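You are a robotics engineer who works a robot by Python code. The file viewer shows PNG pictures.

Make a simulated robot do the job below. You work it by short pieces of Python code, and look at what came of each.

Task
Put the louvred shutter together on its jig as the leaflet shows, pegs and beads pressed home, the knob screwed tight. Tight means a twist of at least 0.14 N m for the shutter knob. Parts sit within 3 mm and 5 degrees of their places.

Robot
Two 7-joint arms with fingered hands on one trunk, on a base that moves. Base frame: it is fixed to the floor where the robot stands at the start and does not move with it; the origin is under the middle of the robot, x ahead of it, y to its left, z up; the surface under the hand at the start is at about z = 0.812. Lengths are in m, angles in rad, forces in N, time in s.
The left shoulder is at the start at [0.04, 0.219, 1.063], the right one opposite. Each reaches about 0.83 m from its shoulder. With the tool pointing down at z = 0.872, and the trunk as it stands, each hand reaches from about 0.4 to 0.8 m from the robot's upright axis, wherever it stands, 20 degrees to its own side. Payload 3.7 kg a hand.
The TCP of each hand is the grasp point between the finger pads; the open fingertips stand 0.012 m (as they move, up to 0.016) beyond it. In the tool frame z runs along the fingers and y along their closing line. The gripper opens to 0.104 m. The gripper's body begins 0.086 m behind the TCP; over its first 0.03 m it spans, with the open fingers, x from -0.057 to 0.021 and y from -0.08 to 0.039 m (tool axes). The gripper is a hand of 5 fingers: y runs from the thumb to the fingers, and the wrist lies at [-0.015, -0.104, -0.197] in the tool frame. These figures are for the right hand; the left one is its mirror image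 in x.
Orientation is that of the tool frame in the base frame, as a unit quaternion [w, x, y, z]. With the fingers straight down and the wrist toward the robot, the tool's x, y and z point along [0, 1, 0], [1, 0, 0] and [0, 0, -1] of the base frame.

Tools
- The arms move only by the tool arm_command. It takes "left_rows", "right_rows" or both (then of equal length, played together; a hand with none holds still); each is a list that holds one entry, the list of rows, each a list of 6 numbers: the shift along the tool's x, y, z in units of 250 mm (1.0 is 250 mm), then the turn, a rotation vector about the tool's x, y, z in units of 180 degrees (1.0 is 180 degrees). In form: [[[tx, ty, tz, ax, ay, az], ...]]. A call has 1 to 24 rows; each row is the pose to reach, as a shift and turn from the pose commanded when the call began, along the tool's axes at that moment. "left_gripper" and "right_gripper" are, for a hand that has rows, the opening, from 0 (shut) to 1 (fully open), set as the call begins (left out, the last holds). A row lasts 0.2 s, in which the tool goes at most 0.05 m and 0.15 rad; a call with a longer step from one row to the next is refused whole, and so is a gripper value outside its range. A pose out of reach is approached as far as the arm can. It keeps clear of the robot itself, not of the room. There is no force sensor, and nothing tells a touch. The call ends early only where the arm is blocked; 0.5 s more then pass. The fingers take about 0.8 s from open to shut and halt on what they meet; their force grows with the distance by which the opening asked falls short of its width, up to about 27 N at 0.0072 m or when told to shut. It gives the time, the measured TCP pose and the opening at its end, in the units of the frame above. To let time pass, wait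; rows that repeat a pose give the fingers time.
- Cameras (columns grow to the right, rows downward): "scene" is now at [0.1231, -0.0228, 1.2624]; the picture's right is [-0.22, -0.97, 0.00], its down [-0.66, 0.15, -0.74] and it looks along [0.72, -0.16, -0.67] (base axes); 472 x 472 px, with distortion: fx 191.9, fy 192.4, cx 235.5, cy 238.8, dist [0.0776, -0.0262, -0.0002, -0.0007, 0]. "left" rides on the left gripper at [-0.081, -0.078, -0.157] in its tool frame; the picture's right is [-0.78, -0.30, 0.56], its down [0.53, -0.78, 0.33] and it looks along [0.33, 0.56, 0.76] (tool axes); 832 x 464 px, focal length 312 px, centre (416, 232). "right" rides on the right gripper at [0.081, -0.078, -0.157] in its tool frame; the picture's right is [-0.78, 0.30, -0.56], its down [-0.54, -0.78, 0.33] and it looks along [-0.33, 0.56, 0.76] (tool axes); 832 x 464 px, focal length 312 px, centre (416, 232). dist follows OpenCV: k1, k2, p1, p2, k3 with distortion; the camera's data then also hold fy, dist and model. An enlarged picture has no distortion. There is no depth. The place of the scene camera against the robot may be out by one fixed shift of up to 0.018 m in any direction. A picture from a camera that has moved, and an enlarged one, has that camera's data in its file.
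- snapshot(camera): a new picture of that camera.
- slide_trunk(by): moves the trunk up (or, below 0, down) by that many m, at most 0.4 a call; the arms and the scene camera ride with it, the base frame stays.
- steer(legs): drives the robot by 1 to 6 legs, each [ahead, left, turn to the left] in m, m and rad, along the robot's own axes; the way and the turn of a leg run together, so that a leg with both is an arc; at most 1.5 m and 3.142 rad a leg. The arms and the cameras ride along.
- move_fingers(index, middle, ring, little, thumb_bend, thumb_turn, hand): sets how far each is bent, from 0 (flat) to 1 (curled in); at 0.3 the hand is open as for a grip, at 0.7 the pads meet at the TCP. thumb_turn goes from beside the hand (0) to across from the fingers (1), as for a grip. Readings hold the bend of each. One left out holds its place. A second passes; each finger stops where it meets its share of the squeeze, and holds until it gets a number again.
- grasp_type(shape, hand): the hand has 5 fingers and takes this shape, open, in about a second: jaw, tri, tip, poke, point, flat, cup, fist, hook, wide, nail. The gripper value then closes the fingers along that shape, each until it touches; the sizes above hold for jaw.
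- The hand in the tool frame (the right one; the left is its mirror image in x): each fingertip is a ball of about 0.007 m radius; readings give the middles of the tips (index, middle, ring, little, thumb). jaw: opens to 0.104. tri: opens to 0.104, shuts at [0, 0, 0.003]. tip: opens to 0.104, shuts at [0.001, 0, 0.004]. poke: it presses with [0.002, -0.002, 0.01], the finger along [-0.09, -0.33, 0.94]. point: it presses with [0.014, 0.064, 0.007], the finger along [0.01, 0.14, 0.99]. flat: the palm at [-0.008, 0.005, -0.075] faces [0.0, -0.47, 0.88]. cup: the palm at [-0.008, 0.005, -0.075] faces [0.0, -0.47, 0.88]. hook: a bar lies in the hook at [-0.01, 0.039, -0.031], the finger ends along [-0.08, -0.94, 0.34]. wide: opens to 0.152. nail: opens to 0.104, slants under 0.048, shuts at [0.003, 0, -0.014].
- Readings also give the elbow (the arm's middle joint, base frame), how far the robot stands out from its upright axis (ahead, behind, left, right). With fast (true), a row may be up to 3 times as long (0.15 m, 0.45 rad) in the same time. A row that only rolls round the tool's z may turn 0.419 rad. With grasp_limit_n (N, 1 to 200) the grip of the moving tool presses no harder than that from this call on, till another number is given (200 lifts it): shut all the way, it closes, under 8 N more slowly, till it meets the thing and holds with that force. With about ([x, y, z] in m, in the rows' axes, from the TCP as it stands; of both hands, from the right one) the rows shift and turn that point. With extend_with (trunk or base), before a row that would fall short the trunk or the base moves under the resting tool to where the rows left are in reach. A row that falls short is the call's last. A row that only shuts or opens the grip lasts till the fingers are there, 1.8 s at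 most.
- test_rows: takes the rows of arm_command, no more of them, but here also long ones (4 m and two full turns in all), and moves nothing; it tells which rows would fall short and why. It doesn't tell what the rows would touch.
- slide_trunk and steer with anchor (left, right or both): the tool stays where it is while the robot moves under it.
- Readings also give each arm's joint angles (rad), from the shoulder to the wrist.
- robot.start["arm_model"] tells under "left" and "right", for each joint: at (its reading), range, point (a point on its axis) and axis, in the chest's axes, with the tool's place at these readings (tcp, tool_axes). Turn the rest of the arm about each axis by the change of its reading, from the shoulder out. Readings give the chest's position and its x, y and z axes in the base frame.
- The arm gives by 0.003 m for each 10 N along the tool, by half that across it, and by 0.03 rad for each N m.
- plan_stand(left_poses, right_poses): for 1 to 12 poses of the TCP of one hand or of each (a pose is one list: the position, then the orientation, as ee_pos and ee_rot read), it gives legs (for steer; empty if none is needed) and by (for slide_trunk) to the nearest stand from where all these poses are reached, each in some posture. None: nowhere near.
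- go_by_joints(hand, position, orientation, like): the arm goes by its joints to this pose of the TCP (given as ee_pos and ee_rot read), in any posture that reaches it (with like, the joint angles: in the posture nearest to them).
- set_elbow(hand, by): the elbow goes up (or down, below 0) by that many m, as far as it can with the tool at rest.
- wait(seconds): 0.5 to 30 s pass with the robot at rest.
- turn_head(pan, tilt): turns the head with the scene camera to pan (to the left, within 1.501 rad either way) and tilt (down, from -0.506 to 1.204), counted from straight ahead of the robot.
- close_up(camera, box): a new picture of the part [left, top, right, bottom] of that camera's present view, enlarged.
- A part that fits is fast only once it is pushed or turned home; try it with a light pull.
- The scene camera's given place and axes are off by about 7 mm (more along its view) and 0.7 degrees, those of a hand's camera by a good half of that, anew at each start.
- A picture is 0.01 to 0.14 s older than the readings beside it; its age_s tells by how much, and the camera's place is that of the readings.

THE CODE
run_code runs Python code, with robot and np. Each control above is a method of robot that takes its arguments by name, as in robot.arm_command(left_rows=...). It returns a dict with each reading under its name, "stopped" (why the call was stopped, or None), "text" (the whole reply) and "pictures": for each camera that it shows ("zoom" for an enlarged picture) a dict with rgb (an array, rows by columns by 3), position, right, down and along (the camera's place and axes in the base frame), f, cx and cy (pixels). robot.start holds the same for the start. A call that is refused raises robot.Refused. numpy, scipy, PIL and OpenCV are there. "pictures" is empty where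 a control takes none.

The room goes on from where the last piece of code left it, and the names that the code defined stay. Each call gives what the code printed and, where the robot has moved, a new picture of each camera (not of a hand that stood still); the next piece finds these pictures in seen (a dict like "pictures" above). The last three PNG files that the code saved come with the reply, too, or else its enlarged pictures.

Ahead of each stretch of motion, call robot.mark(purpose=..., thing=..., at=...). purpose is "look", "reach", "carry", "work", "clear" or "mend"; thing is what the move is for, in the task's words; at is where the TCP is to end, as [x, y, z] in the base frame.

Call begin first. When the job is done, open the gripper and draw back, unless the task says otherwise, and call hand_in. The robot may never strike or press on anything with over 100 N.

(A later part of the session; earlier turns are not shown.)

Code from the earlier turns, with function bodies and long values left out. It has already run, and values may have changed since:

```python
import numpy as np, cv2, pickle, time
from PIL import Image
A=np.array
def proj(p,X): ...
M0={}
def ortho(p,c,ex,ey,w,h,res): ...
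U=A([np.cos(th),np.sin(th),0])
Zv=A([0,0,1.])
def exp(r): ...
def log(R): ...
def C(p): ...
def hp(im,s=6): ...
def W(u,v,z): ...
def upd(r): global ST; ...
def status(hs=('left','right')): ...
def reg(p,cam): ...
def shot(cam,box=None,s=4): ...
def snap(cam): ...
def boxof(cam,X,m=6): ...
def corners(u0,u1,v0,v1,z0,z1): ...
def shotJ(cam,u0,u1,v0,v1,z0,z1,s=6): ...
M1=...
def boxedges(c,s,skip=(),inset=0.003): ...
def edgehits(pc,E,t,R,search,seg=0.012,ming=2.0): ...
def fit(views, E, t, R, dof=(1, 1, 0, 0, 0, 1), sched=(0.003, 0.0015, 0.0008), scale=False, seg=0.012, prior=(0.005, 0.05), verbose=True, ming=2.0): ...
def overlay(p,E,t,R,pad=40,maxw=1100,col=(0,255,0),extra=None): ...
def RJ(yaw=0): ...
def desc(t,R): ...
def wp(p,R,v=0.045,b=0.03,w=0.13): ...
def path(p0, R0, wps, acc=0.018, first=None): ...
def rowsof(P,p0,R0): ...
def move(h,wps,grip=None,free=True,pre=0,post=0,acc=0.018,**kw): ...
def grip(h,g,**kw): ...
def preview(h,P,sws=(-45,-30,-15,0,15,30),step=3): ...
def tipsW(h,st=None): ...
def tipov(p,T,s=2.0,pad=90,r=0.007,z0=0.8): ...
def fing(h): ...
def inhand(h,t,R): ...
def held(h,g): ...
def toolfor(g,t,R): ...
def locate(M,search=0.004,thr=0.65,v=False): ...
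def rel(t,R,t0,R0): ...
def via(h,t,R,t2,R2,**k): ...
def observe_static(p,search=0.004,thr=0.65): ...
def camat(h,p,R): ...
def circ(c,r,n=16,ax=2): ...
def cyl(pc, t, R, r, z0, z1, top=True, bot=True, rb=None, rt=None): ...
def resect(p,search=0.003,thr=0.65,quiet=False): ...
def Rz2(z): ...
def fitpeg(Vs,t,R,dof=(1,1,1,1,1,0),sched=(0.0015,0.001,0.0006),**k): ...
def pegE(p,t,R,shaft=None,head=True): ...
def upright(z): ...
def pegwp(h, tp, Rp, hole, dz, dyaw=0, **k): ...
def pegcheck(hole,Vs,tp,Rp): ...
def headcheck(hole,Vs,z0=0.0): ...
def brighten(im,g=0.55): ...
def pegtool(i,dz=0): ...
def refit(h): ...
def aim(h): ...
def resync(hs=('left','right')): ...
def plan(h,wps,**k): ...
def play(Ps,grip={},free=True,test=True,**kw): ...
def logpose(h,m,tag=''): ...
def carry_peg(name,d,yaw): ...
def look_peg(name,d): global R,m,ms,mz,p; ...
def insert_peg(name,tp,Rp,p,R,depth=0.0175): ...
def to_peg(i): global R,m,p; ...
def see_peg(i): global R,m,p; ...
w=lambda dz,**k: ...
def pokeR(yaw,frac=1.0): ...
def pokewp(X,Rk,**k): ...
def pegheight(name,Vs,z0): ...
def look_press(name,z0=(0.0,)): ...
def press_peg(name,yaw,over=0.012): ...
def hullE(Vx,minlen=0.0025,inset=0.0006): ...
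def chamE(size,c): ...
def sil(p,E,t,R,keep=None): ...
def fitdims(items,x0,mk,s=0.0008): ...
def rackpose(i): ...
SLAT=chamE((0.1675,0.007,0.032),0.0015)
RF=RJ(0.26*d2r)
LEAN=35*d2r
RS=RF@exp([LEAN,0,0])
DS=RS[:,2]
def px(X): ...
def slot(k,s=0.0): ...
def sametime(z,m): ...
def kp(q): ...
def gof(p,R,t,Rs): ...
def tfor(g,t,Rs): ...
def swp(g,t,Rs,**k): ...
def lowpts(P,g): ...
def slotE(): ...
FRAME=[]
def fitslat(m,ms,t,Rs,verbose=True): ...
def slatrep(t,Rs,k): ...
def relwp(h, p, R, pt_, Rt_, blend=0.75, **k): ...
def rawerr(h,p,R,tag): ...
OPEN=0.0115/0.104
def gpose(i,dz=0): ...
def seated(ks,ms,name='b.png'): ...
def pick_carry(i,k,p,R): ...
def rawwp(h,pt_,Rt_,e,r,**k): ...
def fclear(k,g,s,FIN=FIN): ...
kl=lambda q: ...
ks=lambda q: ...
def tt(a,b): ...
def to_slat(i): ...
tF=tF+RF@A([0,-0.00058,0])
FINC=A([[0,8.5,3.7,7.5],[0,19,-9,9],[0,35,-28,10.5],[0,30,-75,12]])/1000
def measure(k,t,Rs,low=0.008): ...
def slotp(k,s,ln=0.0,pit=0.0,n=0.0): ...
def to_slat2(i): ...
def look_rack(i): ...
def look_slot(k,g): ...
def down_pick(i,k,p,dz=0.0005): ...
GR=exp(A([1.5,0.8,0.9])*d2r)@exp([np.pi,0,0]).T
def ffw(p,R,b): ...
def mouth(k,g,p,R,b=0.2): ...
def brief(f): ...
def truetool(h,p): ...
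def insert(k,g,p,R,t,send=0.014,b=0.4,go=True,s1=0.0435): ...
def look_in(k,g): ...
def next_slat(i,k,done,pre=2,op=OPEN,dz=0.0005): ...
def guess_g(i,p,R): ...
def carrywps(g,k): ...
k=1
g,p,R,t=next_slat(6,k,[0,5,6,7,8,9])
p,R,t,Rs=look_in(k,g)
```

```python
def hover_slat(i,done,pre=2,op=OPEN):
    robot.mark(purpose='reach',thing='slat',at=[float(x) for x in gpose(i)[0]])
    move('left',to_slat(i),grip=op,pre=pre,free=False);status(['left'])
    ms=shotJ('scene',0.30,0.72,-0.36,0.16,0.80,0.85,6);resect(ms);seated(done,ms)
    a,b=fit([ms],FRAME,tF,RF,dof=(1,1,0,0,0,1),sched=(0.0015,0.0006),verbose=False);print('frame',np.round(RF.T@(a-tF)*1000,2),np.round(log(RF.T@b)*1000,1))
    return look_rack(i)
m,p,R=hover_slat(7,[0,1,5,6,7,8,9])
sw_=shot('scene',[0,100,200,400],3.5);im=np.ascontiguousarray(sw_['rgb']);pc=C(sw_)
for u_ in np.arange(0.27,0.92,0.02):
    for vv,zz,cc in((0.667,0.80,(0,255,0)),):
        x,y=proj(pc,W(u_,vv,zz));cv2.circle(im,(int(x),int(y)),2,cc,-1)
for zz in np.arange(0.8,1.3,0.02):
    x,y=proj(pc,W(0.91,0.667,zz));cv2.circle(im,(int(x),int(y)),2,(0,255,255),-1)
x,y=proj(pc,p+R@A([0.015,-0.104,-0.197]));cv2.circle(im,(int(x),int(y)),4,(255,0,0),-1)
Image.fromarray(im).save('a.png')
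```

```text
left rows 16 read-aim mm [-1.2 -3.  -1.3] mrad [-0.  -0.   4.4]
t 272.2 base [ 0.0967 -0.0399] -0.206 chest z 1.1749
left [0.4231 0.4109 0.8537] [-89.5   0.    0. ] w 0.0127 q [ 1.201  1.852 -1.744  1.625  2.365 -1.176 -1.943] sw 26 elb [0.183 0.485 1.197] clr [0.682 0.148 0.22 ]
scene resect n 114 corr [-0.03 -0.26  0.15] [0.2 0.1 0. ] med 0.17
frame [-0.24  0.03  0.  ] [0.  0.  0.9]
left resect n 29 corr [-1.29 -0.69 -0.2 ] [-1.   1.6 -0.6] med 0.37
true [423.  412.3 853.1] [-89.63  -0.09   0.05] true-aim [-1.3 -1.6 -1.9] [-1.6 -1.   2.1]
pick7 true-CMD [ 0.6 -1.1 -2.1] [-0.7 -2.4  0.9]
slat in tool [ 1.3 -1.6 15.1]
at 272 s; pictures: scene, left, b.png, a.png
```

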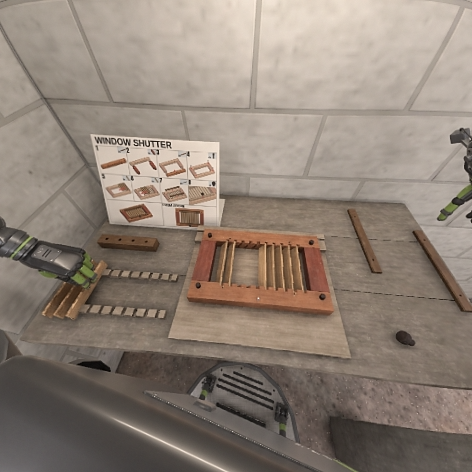

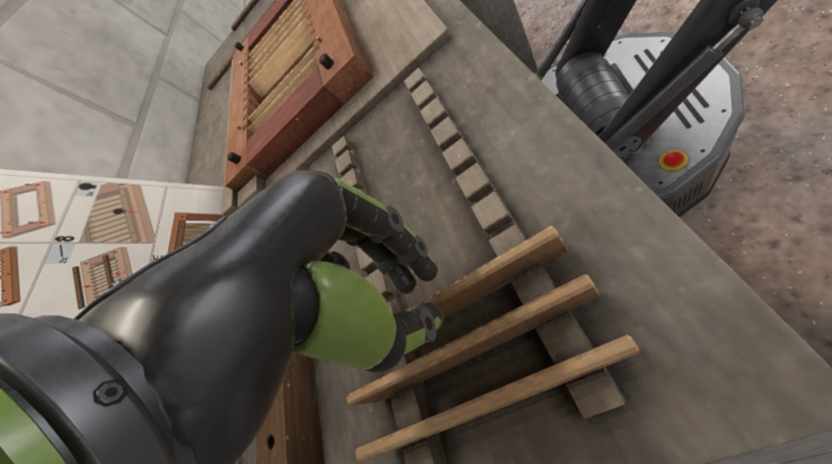

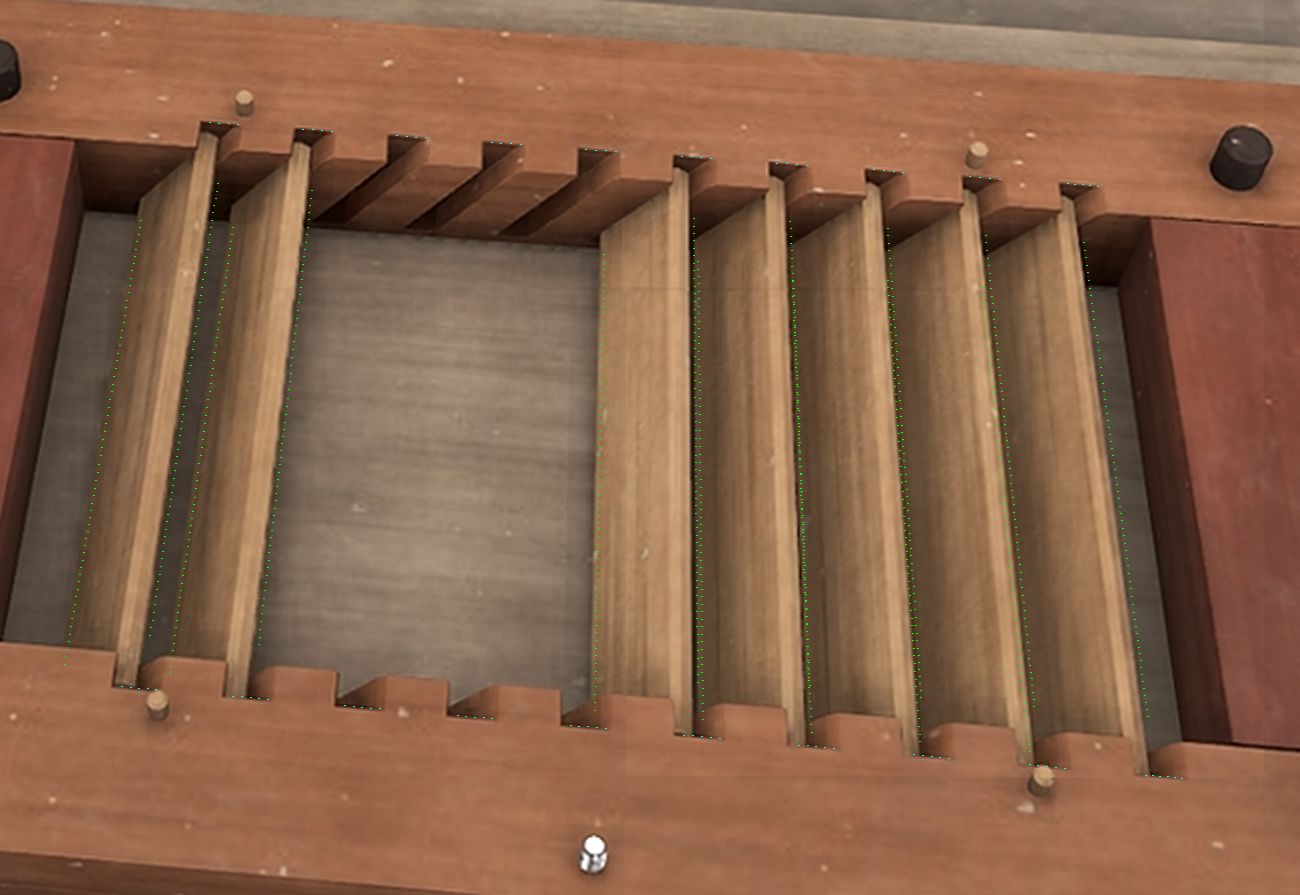

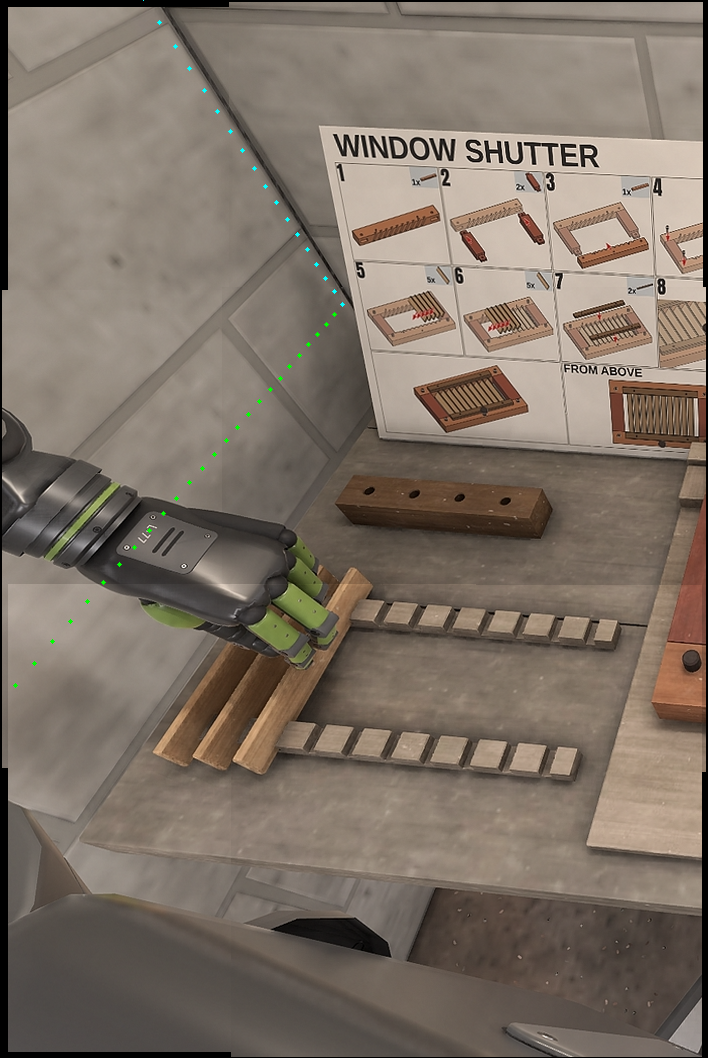

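```python
def setframe(ms):
    global tF,RF,RS,DS
    a,b=fit([ms],FRAME,tF,RF,dof=(1,1,0,0,0,1),sched=(0.0015,0.0006),verbose=False);print('frame',np.round(RF.T@(a-tF)*1000,2),np.round(log(RF.T@b)*1000,1),desc(a,b))
    tF,RF=a,b;RS=RF@exp([LEAN,0,0]);DS=RS[:,2]
ms=shotJ('scene',0.30,0.72,-0.36,0.16,0.80,0.85,6);resect(ms);setframe(ms)
k=2;g,p,R,t=down_pick(7,k,p,dz=0.001)
```

```text
scene resect n 114 corr [-0.04 -0.26  0.13] [0.2 0.1 0. ] med 0.17
frame [-0.25  0.03  0.  ] [0.  0.  0.9] (array([536.43, -73.78, 846.  ]), array([0.31, 0.  , 0.  ]))
left rows 3 read-aim mm [ 0.1  0.  -1. ] mrad [0.  0.  4.4]
resect: only 2
true [424.4 411.9 834.3] [-89.67  -0.17   0.06] true-aim [-0.1 -2.2 -0.7] [-3.  -1.   1.4]
pick7 true-CMD [ 1.9 -1.7 -0.8] [-2.1 -2.4  0.2]
slat in tool [-0.1 -2.  -3.7]
left rows 1 read-aim mm [ 0.1  0.2 -1.3] mrad [0.  0.  4.4]
   w 0.0055 bend [0.69, 0.7, 0.97, 0.98, 0.67, 1.0] tips [[-9.6, 8.2, 3.7], [9.5, 7.8, 2.5], [25.1, -6.8, -57.8], [35.6, -7.9, -64.2], [0.3, -9.1, 2.2]]
left rows 15 read-aim mm [-0.2  1.8  1. ] mrad [-0.8  0.1 -1. ]
left resect n 33 corr [-0.45  0.4   0.06] [ 0.4 -0.5 -0.2] med 0.27
true [538.7 -42.2 878.5] [-88.63  33.37  -2.52] true-aim [0.4 1.  1. ] [-2.9 -1.8 -3.1]
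pre2 true-CMD [1.7 1.4 0.6] [-2.  -3.2 -4.3]
scene resect n 129 corr [-0.   -0.33  0.11] [0.3 0.2 0. ] med 0.18
fit n [13, 29] inl 0.95 mad 0.064 sd [0.08 0.12 0.16 4.12 2.05 1.46] 
slot 2 centre (len,norm,s) [ 2.39  1.85 47.34] turn deg [-0.83  3.28  1.08] low ends [ 1.63  0.07 52.18] [ 1.33  3.14 42.56]
in hand [ 0.62 -1.47 11.33] guess [-0.13 -1.   11.51] [ 0.81 -0.16 -0.26]
at 278 s; pictures: scene, left, a.png
```

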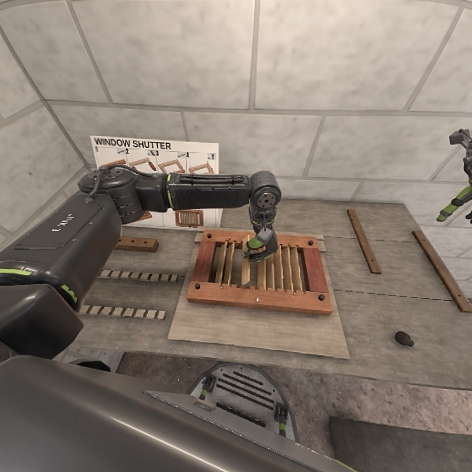

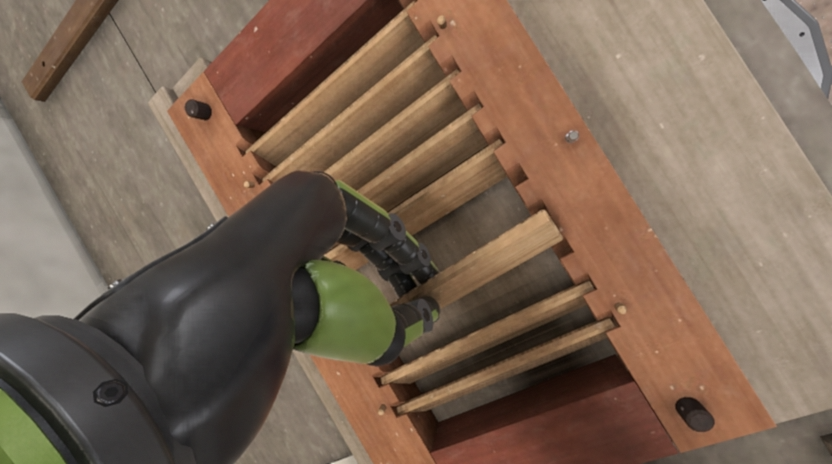

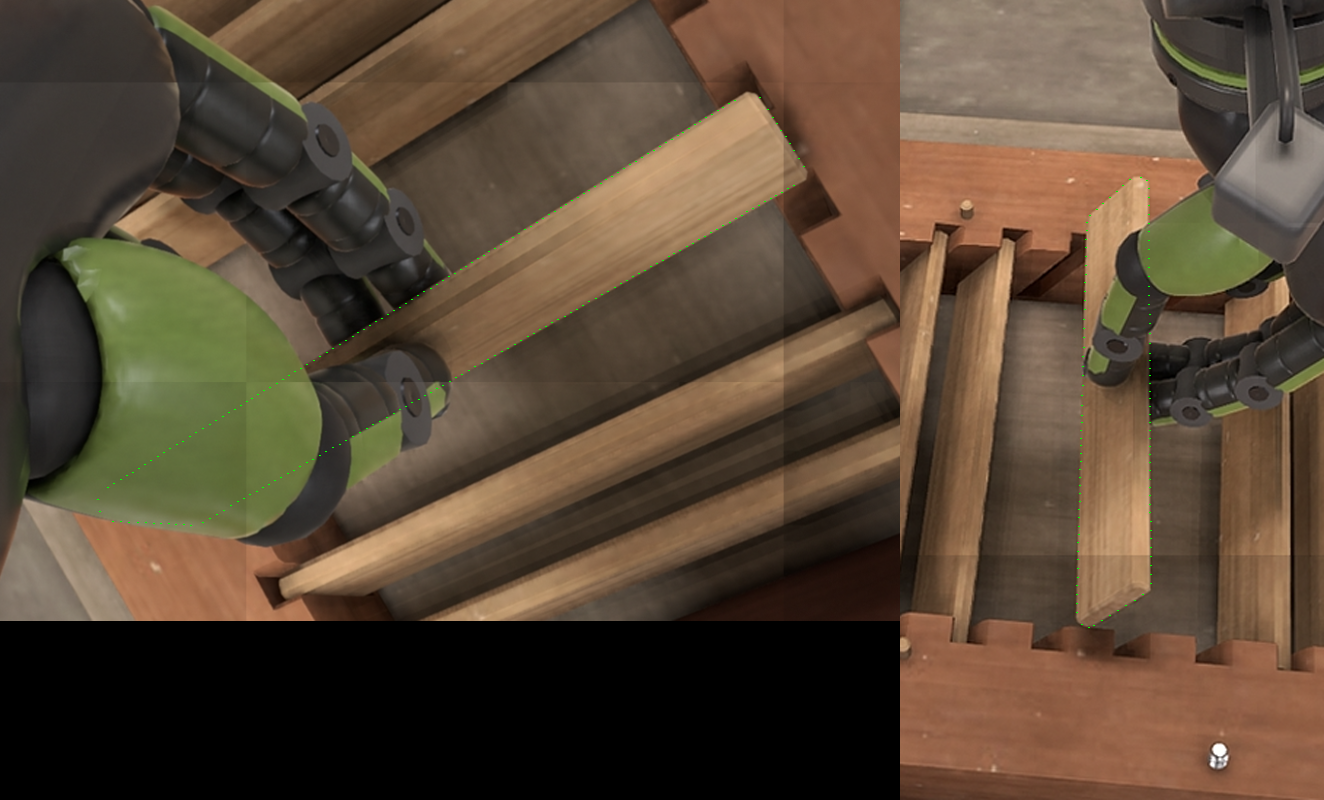

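```python
FINO=A([[0,13.2,4.2,7.5],[0,24,-8,9],[0,39,-28,10.5],[0,32,-75,12]])/1000
def fclear(k,g,s,FIN):
    pt_,Rt_=tfor(g,*slot(k,s));pts=np.concatenate([np.linspace(FIN[i],FIN[i+1],10) for i in range(len(FIN)-1)]);d=9
    for j in(5,6,7):
        t5,R5=slot(j,-0.0012);Y=(pt_+pts[:,:3]@Rt_.T-t5)@R5
        d=min(d,(np.hypot(np.maximum(abs(Y[:,1])-0.002,0),np.maximum(abs(Y[:,2])-0.0145,0))-0.0015-pts[:,3]).min())
    return round(d*1000,1)
for kk in(2,3,4):
    gg=g if kk==2 else (A([0,-0.001,0.0135]),g[1])
    print(kk,[(int(round(s*1000)),fclear(kk,gg,s,FINC),fclear(kk,gg,s,FINO)) for s in np.arange(0.012,0.031,0.002)])
assert fclear(2,g,0.017,FINO)>3
insert(k,g,p,R,t,b=0.5,send=0.017);p,R,t,Rs=look_in(k,g)
```

```text
2 [(12, np.float64(14.0), np.float64(10.0)), (14, np.float64(14.0), np.float64(10.0)), (16, np.float64(14.0), np.float64(10.0)), (18, np.float64(14.0), np.float64(10.0)), (20, np.float64(14.0), np.float64(10.1)), (22, np.float64(14.3), np.float64(10.3)), (24, np.float64(14.6), np.float64(10.7)), (26, np.float64(15.1), np.float64(11.3)), (28, np.float64(15.8), np.float64(12.1)), (30, np.float64(16.5), np.float64(13.0))]
3 [(12, np.float64(-0.8), np.float64(-4.1)), (14, np.float64(0.6), np.float64(-2.8)), (16, np.float64(1.9), np.float64(-1.6)), (18, np.float64(3.3), np.float64(-0.2)), (20, np.float64(4.6), np.float64(1.0)), (22, np.float64(6.0), np.float64(2.3)), (24, np.float64(7.3), np.float64(3.5)), (26, np.float64(8.7), np.float64(4.8)), (28, np.float64(10.1), np.float64(6.1)), (30, np.float64(11.4), np.float64(7.3))]
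4 [(12, np.float64(-6.2), np.float64(-9.7)), (14, np.float64(-4.8), np.float64(-8.7)), (16, np.float64(-3.4), np.float64(-7.3)), (18, np.float64(-2.0), np.float64(-5.8)), (20, np.float64(-0.7), np.float64(-4.4)), (22, np.float64(0.7), np.float64(-3.0)), (24, np.float64(2.2), np.float64(-1.6)), (26, np.float64(3.5), np.float64(-0.0)), (28, np.float64(4.9), np.float64(1.7)), (30, np.float64(6.4), np.float64(3.4))]
left rows 8 read-aim mm [ 0.3 -0.   0.9] mrad [0.5 0.6 1.6]
left resect n 19 corr [-0.41 -0.98 -0.05] [ 0.6 -1.8 -1.9] med 0.40
true [535.8 -27.2 852.8] [-89.76  34.18  -0.09] true-aim [-0.3 -0.1  1. ] [-1.8  0.2  3.4]
ins2 true-CMD [1.1 0.3 0.6] [-0.9 -1.2  2.2]
scene resect n 109 corr [-0.13 -0.18  0.1 ] [0.1 0.1 0. ] med 0.20
slot 2 centre (len,norm,s) [ 0.22 -0.41 17.75] turn deg [-0.01  0.2   0.2 ] low ends [ 0.17 -0.69 18.04] [ 0.16 -0.12 17.46]
slot 2 centre (len,norm,s) [ 0.4   0.32 18.19] turn deg [ 0.76  0.3  -0.12] low ends [ 0.31  0.71 18.63] [ 0.31  0.35 17.74]
at 280 s; pictures: scene, left, a.png
```

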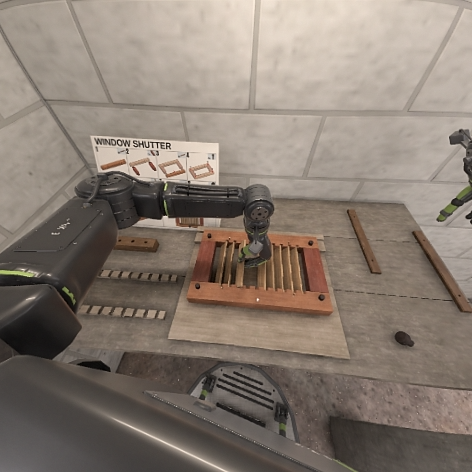

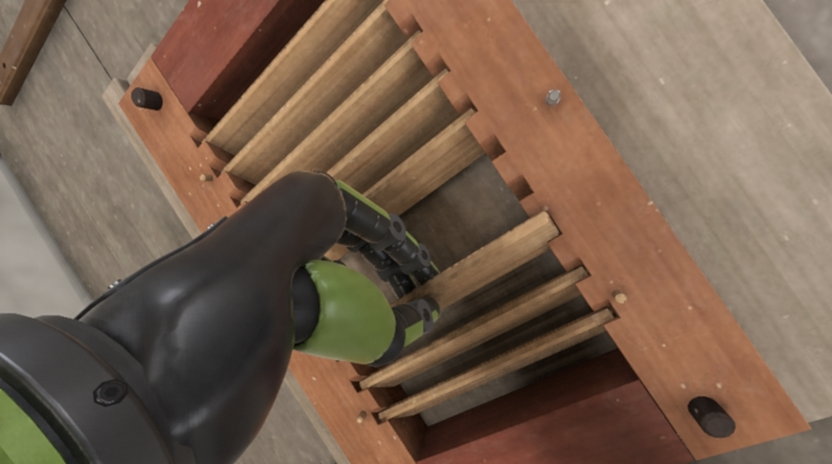

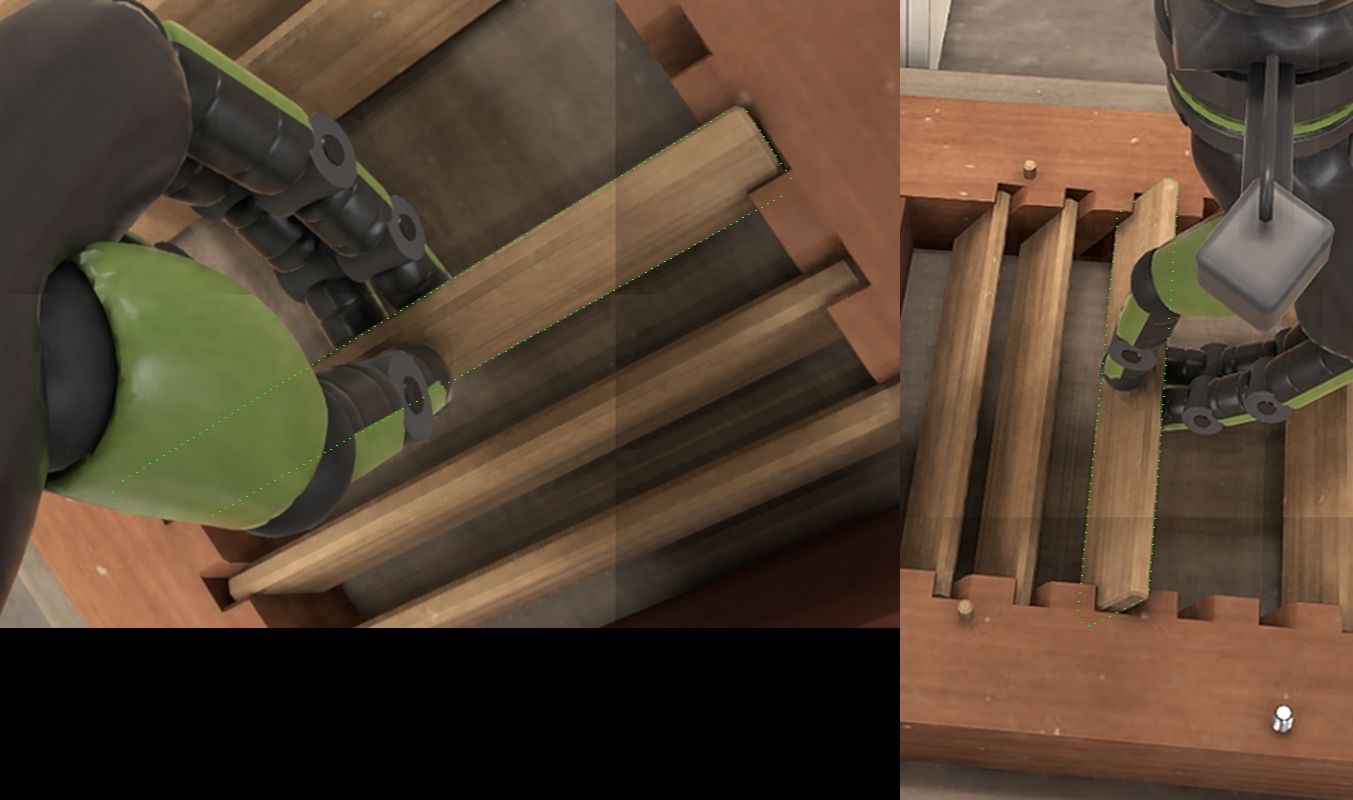

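```python
def hover_slat(i,done,pre=2,op=OPEN):
    robot.mark(purpose='reach',thing='slat',at=[float(x) for x in gpose(i)[0]])
    move('left',to_slat(i),grip=op,pre=pre,free=False);status(['left'])
    ms=shotJ('scene',0.30,0.72,-0.36,0.16,0.80,0.85,6);resect(ms);setframe(ms);seated(done,ms)
    return look_rack(i)
def look_rack(i):
    m=shot('left',[0,0,832,464],2.5);resect(m)
    p,R=logpose('left',m);rawerr('left',p,R,'pick%d'%i)
    t,Rr=rackpose(i);print('slat in tool',np.round(R.T@(t+[0,0,0.016]-p)*1000,1))
    return m,p,R
m,p,R=hover_slat(8,[0,1,2,5,6,7,8,9])
k=3;g,p,R,t=down_pick(8,k,p,dz=0.0022)
```

```text
left rows 17 read-aim mm [ 0.6 -0.6 -1. ] mrad [4.  0.4 0.4]
t 285.2 base [ 0.0967 -0.0399] -0.206 chest z 1.1793
left [0.4247 0.4443 0.854 ] [-89.73   0.23  -0.02] w 0.0115 q [ 1.234  1.829 -1.777  1.494  2.384 -1.253 -2.025] sw 27 elb [0.189 0.485 1.196] clr [0.682 0.117 0.223]
scene resect n 110 corr [ 0.   -0.24  0.11] [ 0.2  0.1 -0. ] med 0.18
frame [ 0.02 -0.04  0.  ] [ 0.   0.  -0.1] (array([536.45, -73.82, 846.  ]), array([0.31, 0.  , 0.  ]))
left resect n 31 corr [-0.33  1.13 -0.46] [ 0.4  0.3 -0.5] med 0.22
true [424.5 444.3 853.9] [-89.78   0.05  -0.02] true-aim [ 0.3 -0.6 -1.1] [ 0.8  0.4 -0.5]
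pick8 true-CMD [ 2.3 -0.1 -1.2] [ 1.7 -1.  -1.6]
slat in tool [-0.3 -0.6 15.9]
left rows 3 read-aim mm [-0.9 -2.8 -1.8] mrad [4.  0.4 0.4]
left resect n 30 corr [ 0.16 -0.37 -0.14] [-1.1  0.4  0.4] med 0.31
true [423.7 442.9 835. ] [-89.74   0.1   -0.07] true-aim [-0.4 -2.1 -1.2] [1.8 1.2 0.3]
pick8 true-CMD [ 1.6 -1.6 -1.4] [ 2.7 -0.2 -0.9]
slat in tool [ 0.4 -2.  -3. ]
left rows 1 read-aim mm [-0.9 -3.1 -2.3] mrad [4.  0.4 0.4]
   w 0.003 bend [0.69, 0.7, 0.98, 0.99, 0.68, 1.0] tips [[-7.3, 7.3, 3.7], [8.9, 8.1, 3.0], [25.5, -6.6, -60.5], [35.9, -6.7, -66.4], [0.8, -8.9, 3.0]]
left rows 16 read-aim mm [-0.6  2.7 -1.6] mrad [-4.4 -2.3 -1.5]
left resect n 38 corr [-0.36 -0.87  0.55] [ 0.2 -0.3 -2.2] med 0.34
true [537.7 -68.  877.2] [-88.39  33.34  -2.45] true-aim [-0.2  1.7 -0.9] [-3.5 -2.8  0.6]
pre3 true-CMD [ 1.1  2.  -1.3] [-2.6 -4.2 -0.6]
scene resect n 126 corr [-0.02 -0.37  0.13] [0.4 0.1 0.2] med 0.23
fit n [11, 30] inl 0.88 mad 0.040 sd [0.08 0.12 0.15 3.9  1.94 1.55] 
slot 3 centre (len,norm,s) [ 1.35  1.1  45.04] turn deg [ 0.81  3.14 -1.51] low ends [ 0.63  3.5  49.67] [ 0.32 -0.84 40.47]
in hand [ 0.8  -1.3  12.37] guess [ 0.44 -1.   12.17] [2.56 0.03 2.48]
at 292 s; pictures: scene, left, b.png, a.png
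```

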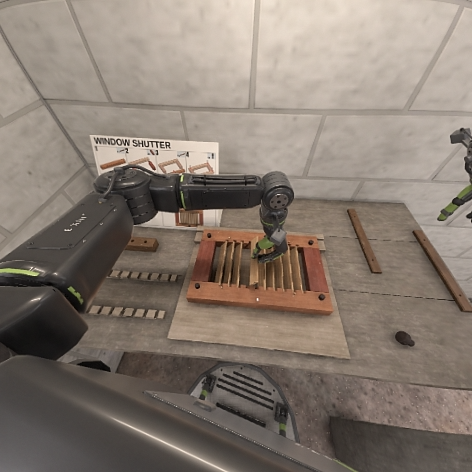

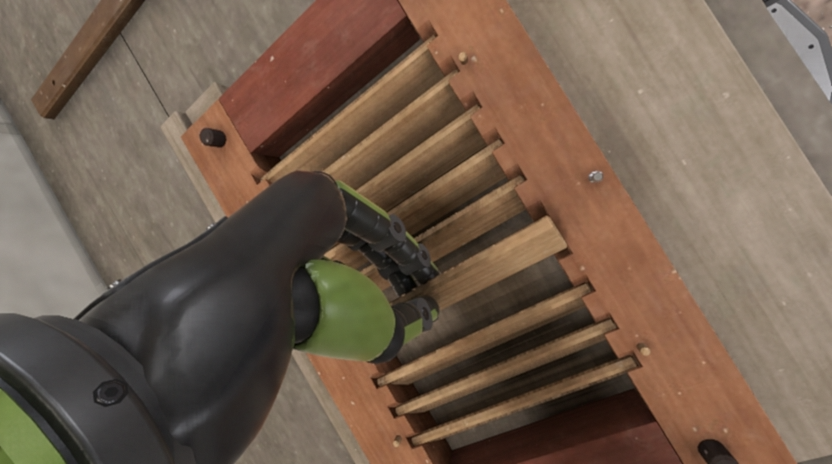

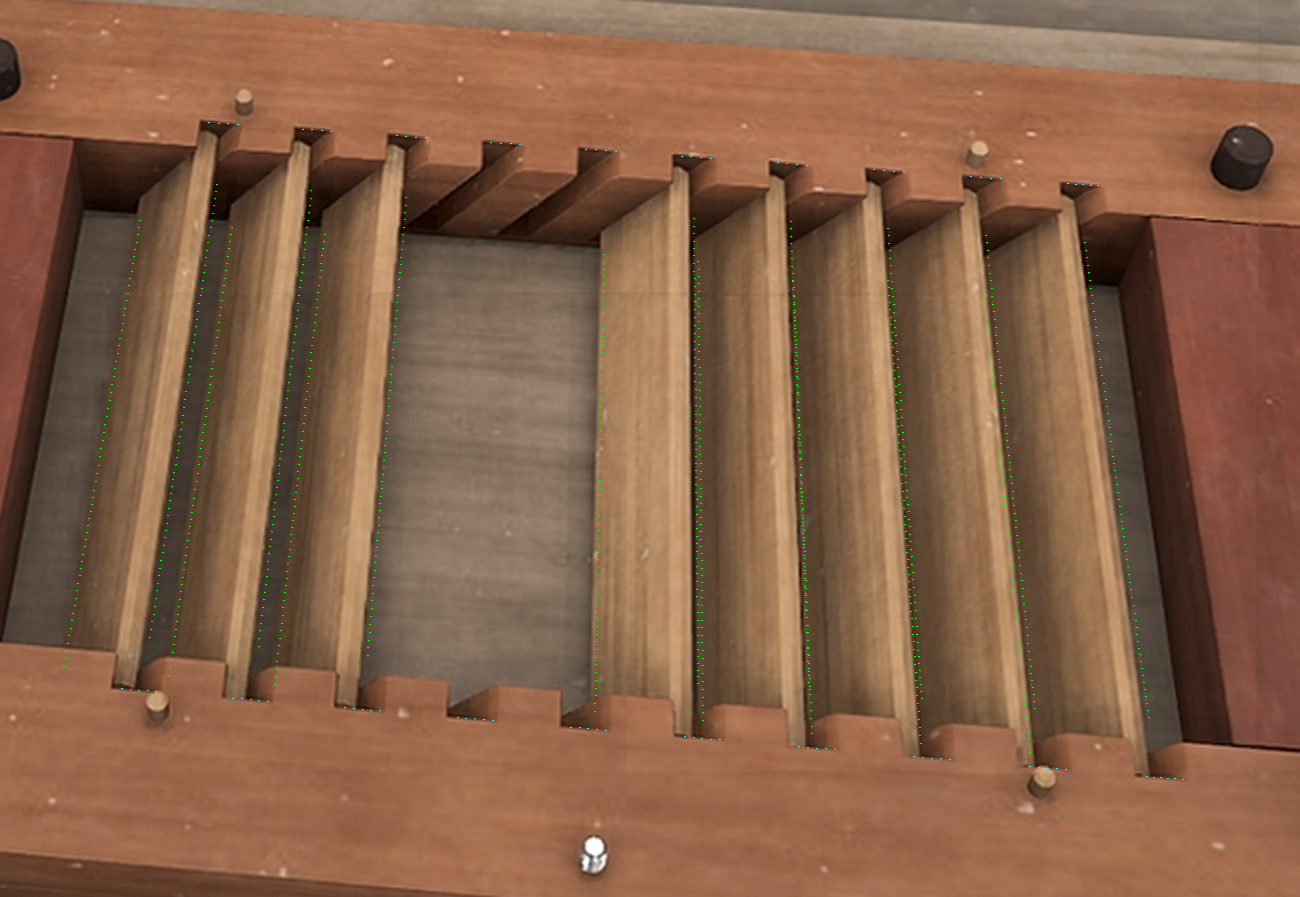

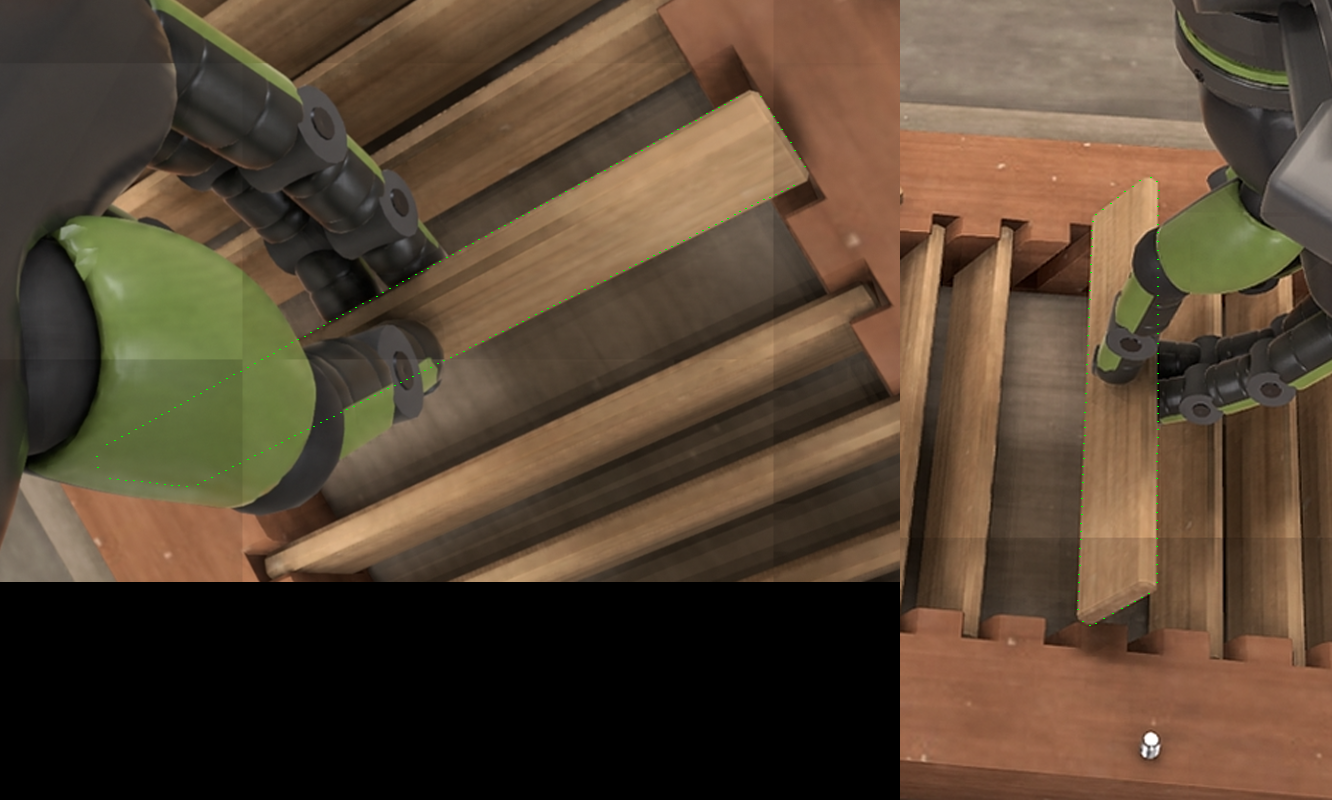

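```python
print([(int(round(s*1000)),float(fclear(3,g,s,FINC)),float(fclear(3,g,s,FINO))) for s in np.arange(0.02,0.029,0.002)])
insert(k,g,p,R,t,b=0.45,send=0.0235);p,R,t,Rs=look_in(k,g)
```

```text
[(20, 5.0, 1.3), (22, 6.3, 2.6), (24, 7.6, 3.8), (26, 8.9, 5.0), (28, 10.2, 6.2)]
left rows 7 read-aim mm [-0.4 -1.3  0.6] mrad [0.4 3.4 2.6]
left resect n 28 corr [-0.92  0.37  1.13] [ 1.2 -1.3 -0.8] med 0.20
true [535.8 -59.2 860.6] [-86.83  32.47   1.22] true-aim [-0.7 -1.9  1.3] [-1.   4.6  2.5]
ins3 true-CMD [ 0.7 -1.5  0.9] [-0.1  3.2  1.3]
scene resect n 111 corr [-0.02 -0.37  0.12] [0.4 0.2 0.2] med 0.25
slot 3 centre (len,norm,s) [ 0.07 -1.38 26.45] turn deg [ 0.04  0.33 -0.09] low ends [-0.02 -1.24 26.94] [-0.03 -1.49 25.96]
slot 3 centre (len,norm,s) [ 0.18 -0.15 27.1 ] turn deg [ 2.67  0.41 -0.18] low ends [ 0.07  0.85 27.72] [ 0.06  0.34 26.52]
at 294 s; pictures: scene, left, a.png
```

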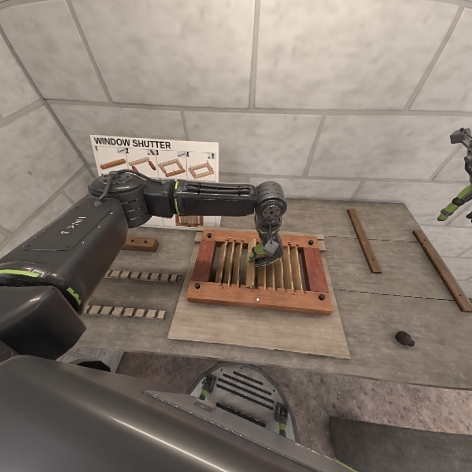

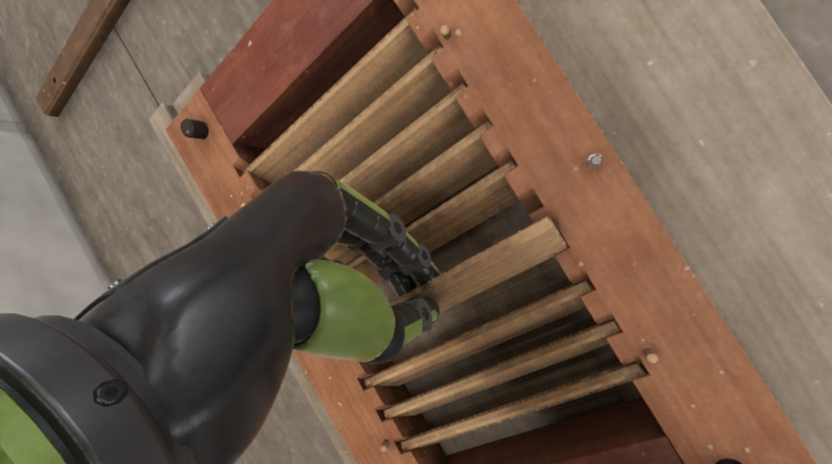

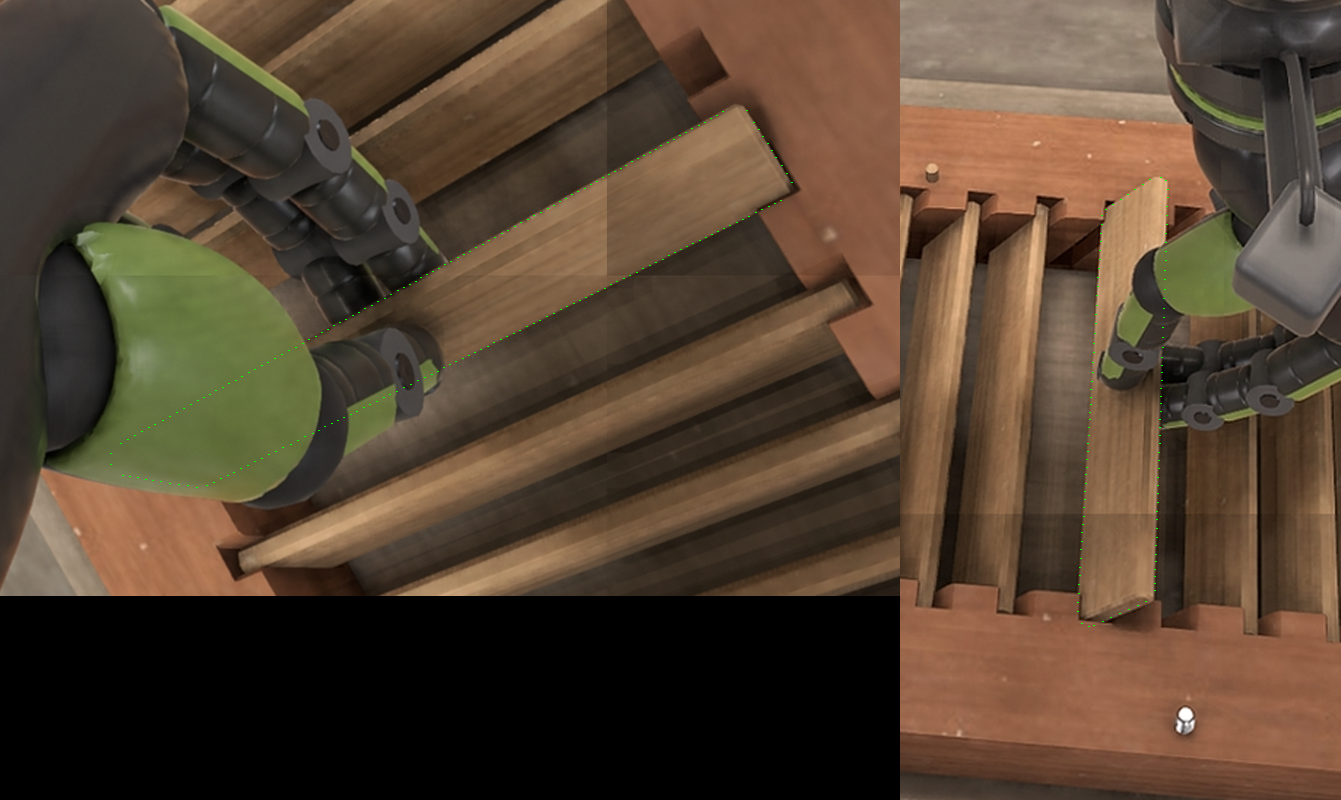

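```python
def thumb_off(k):
    robot.mark(purpose='clear',thing='slat',at=[float(x) for x in aim('left')[0]])
    upd(robot.move_fingers(thumb_bend=0.65,hand='left'));fing('left')
    ms=shotJ('scene',0.33,0.72,-0.35,0.16,0.82,0.90,6);resect(ms)
    m=shot('left',[0,0,832,464],2.5);resect(m)
    t,Rs=slot(k,-0.0012)
    a=overlay(m,sil(m,SLAT,t,Rs),t,Rs,pad=100,maxw=900);b=overlay(ms,sil(ms,SLAT,t,Rs),t,Rs,pad=120,maxw=800)
    H_=max(a.shape[0],b.shape[0]);Image.fromarray(np.hstack([np.pad(x,((0,H_-x.shape[0]),(0,0),(0,0))) for x in(a,b)])).save('a.png')
thumb_off(3)
```

```text
w 0.0083 bend [0.69, 0.7, 1.0, 1.0, 0.65, 1.0] tips [[-7.8, 7.1, 4.0], [8.1, 7.9, 4.2], [25.1, -3.6, -66.0], [36.5, -5.8, -69.9], [0.1, -15.2, 2.3]]
scene resect n 110 corr [-0.08 -0.42  0.04] [0.3 0.1 0.2] med 0.26
left resect n 29 corr [-0.36  0.08 -0.77] [-1.8  0.4  1.2] med 0.26
at 295 s; pictures: scene, left, a.png
```

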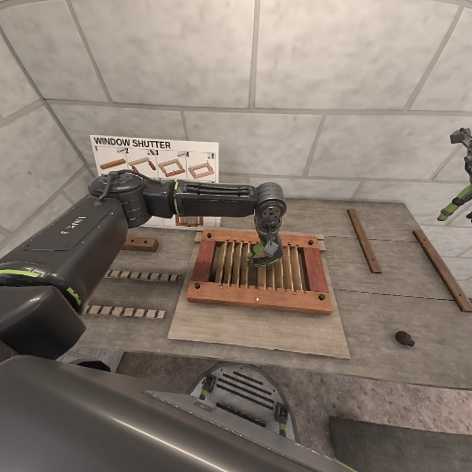

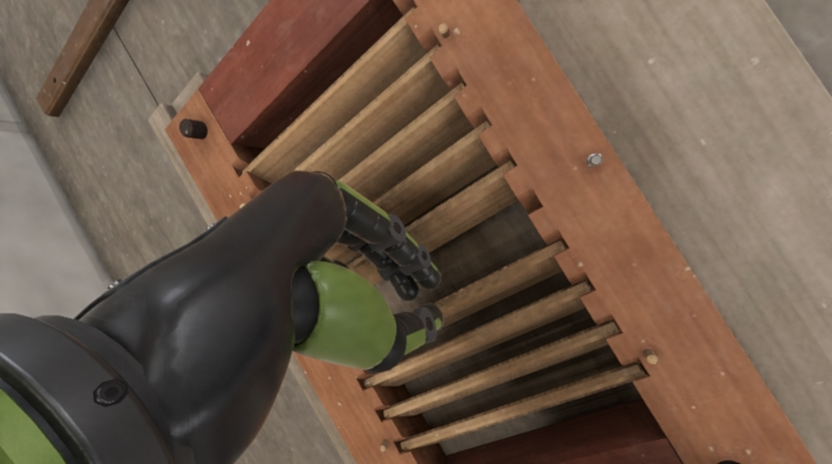

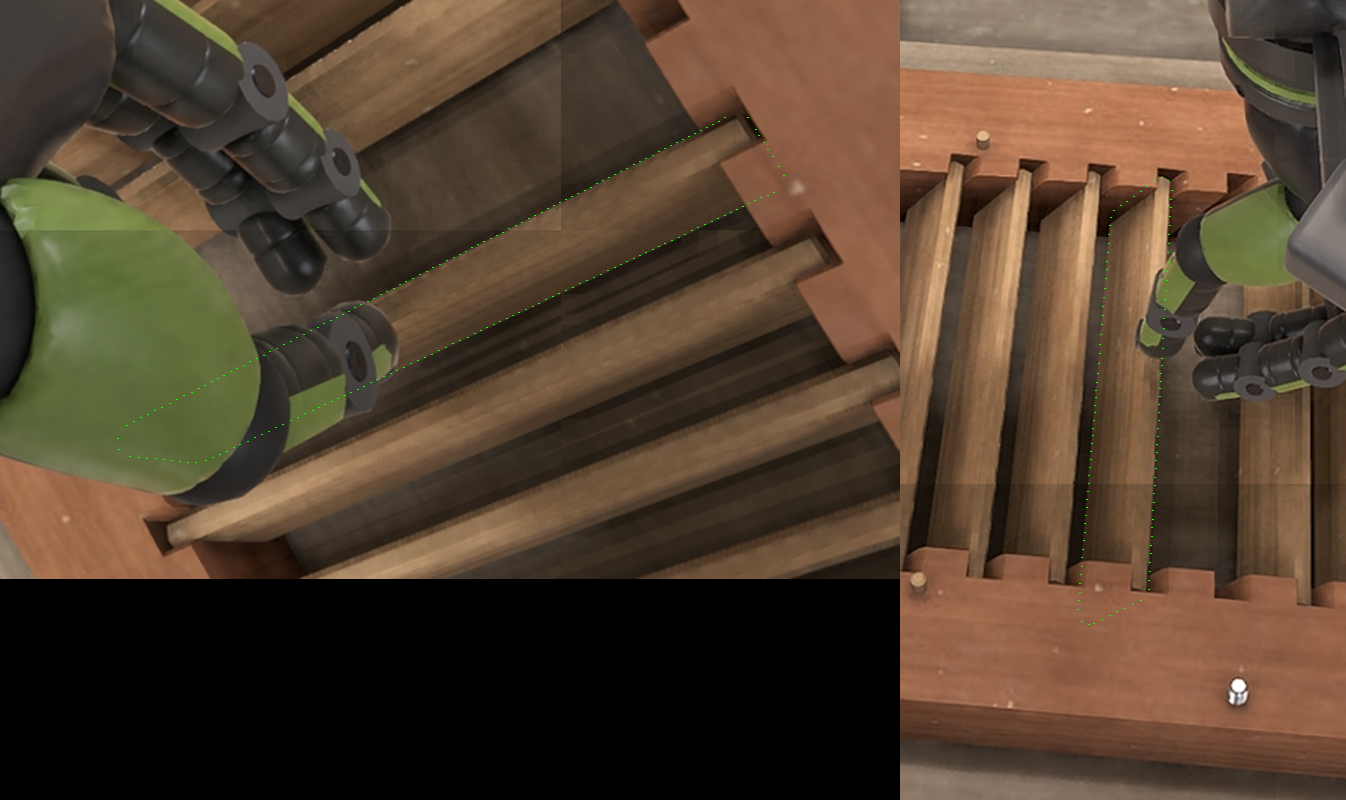

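```python
st0=dict(robot.start['pictures']['scene']);st0['pid']=M0['scene']['pid']
snow=shot('scene',[0,60,160,300],3)
for nm,ref in dict(start=st0,M1=M1['scene']).items():
    out=[]
    for vv in np.arange(0.60,0.74,0.01):
        c_=W(0.62,vv,1.0)
        a=ortho(C(ref),c_,U,-Zv,0.30,0.30,0.002);b=ortho(C(snow),c_,U,-Zv,0.30,0.30,0.002)
        ok=cv2.erode(((a.sum(2)>0)&(b.sum(2)>0)&(b.mean(2)>90)&(a.mean(2)>70)).astype(np.uint8),np.ones((9,9),np.uint8))>0
        a,b=hp(a,4),hp(b,4)
        out.append((round(float(vv),2),round(float(np.corrcoef(a[ok],b[ok])[0,1]),2) if ok.sum()>100 else None))
    print(nm,ok.sum(),out)
c_=W(0.62,0.667,1.0);Image.fromarray(np.hstack([ortho(C(x),c_,U,-Zv,0.5,0.5,0.001) for x in(st0,snow)])).save('a.png')
```

```text
start 858 [(0.6, -0.06), (0.61, -0.02), (0.62, 0.03), (0.63, 0.14), (0.64, 0.27), (0.65, 0.35), (0.66, 0.41), (0.67, 0.4), (0.68, 0.41), (0.69, 0.4), (0.7, 0.37), (0.71, 0.34), (0.72, 0.25), (0.73, 0.21), (0.74, 0.23)]
M1 0 [(0.6, -0.32), (0.61, -0.38), (0.62, -0.44), (0.63, -0.23), (0.64, -0.01), (0.65, None), (0.66, None), (0.67, None), (0.68, None), (0.69, None), (0.7, None), (0.71, None), (0.72, None), (0.73, None), (0.74, None)]
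at 295 s; pictures: a.png
```

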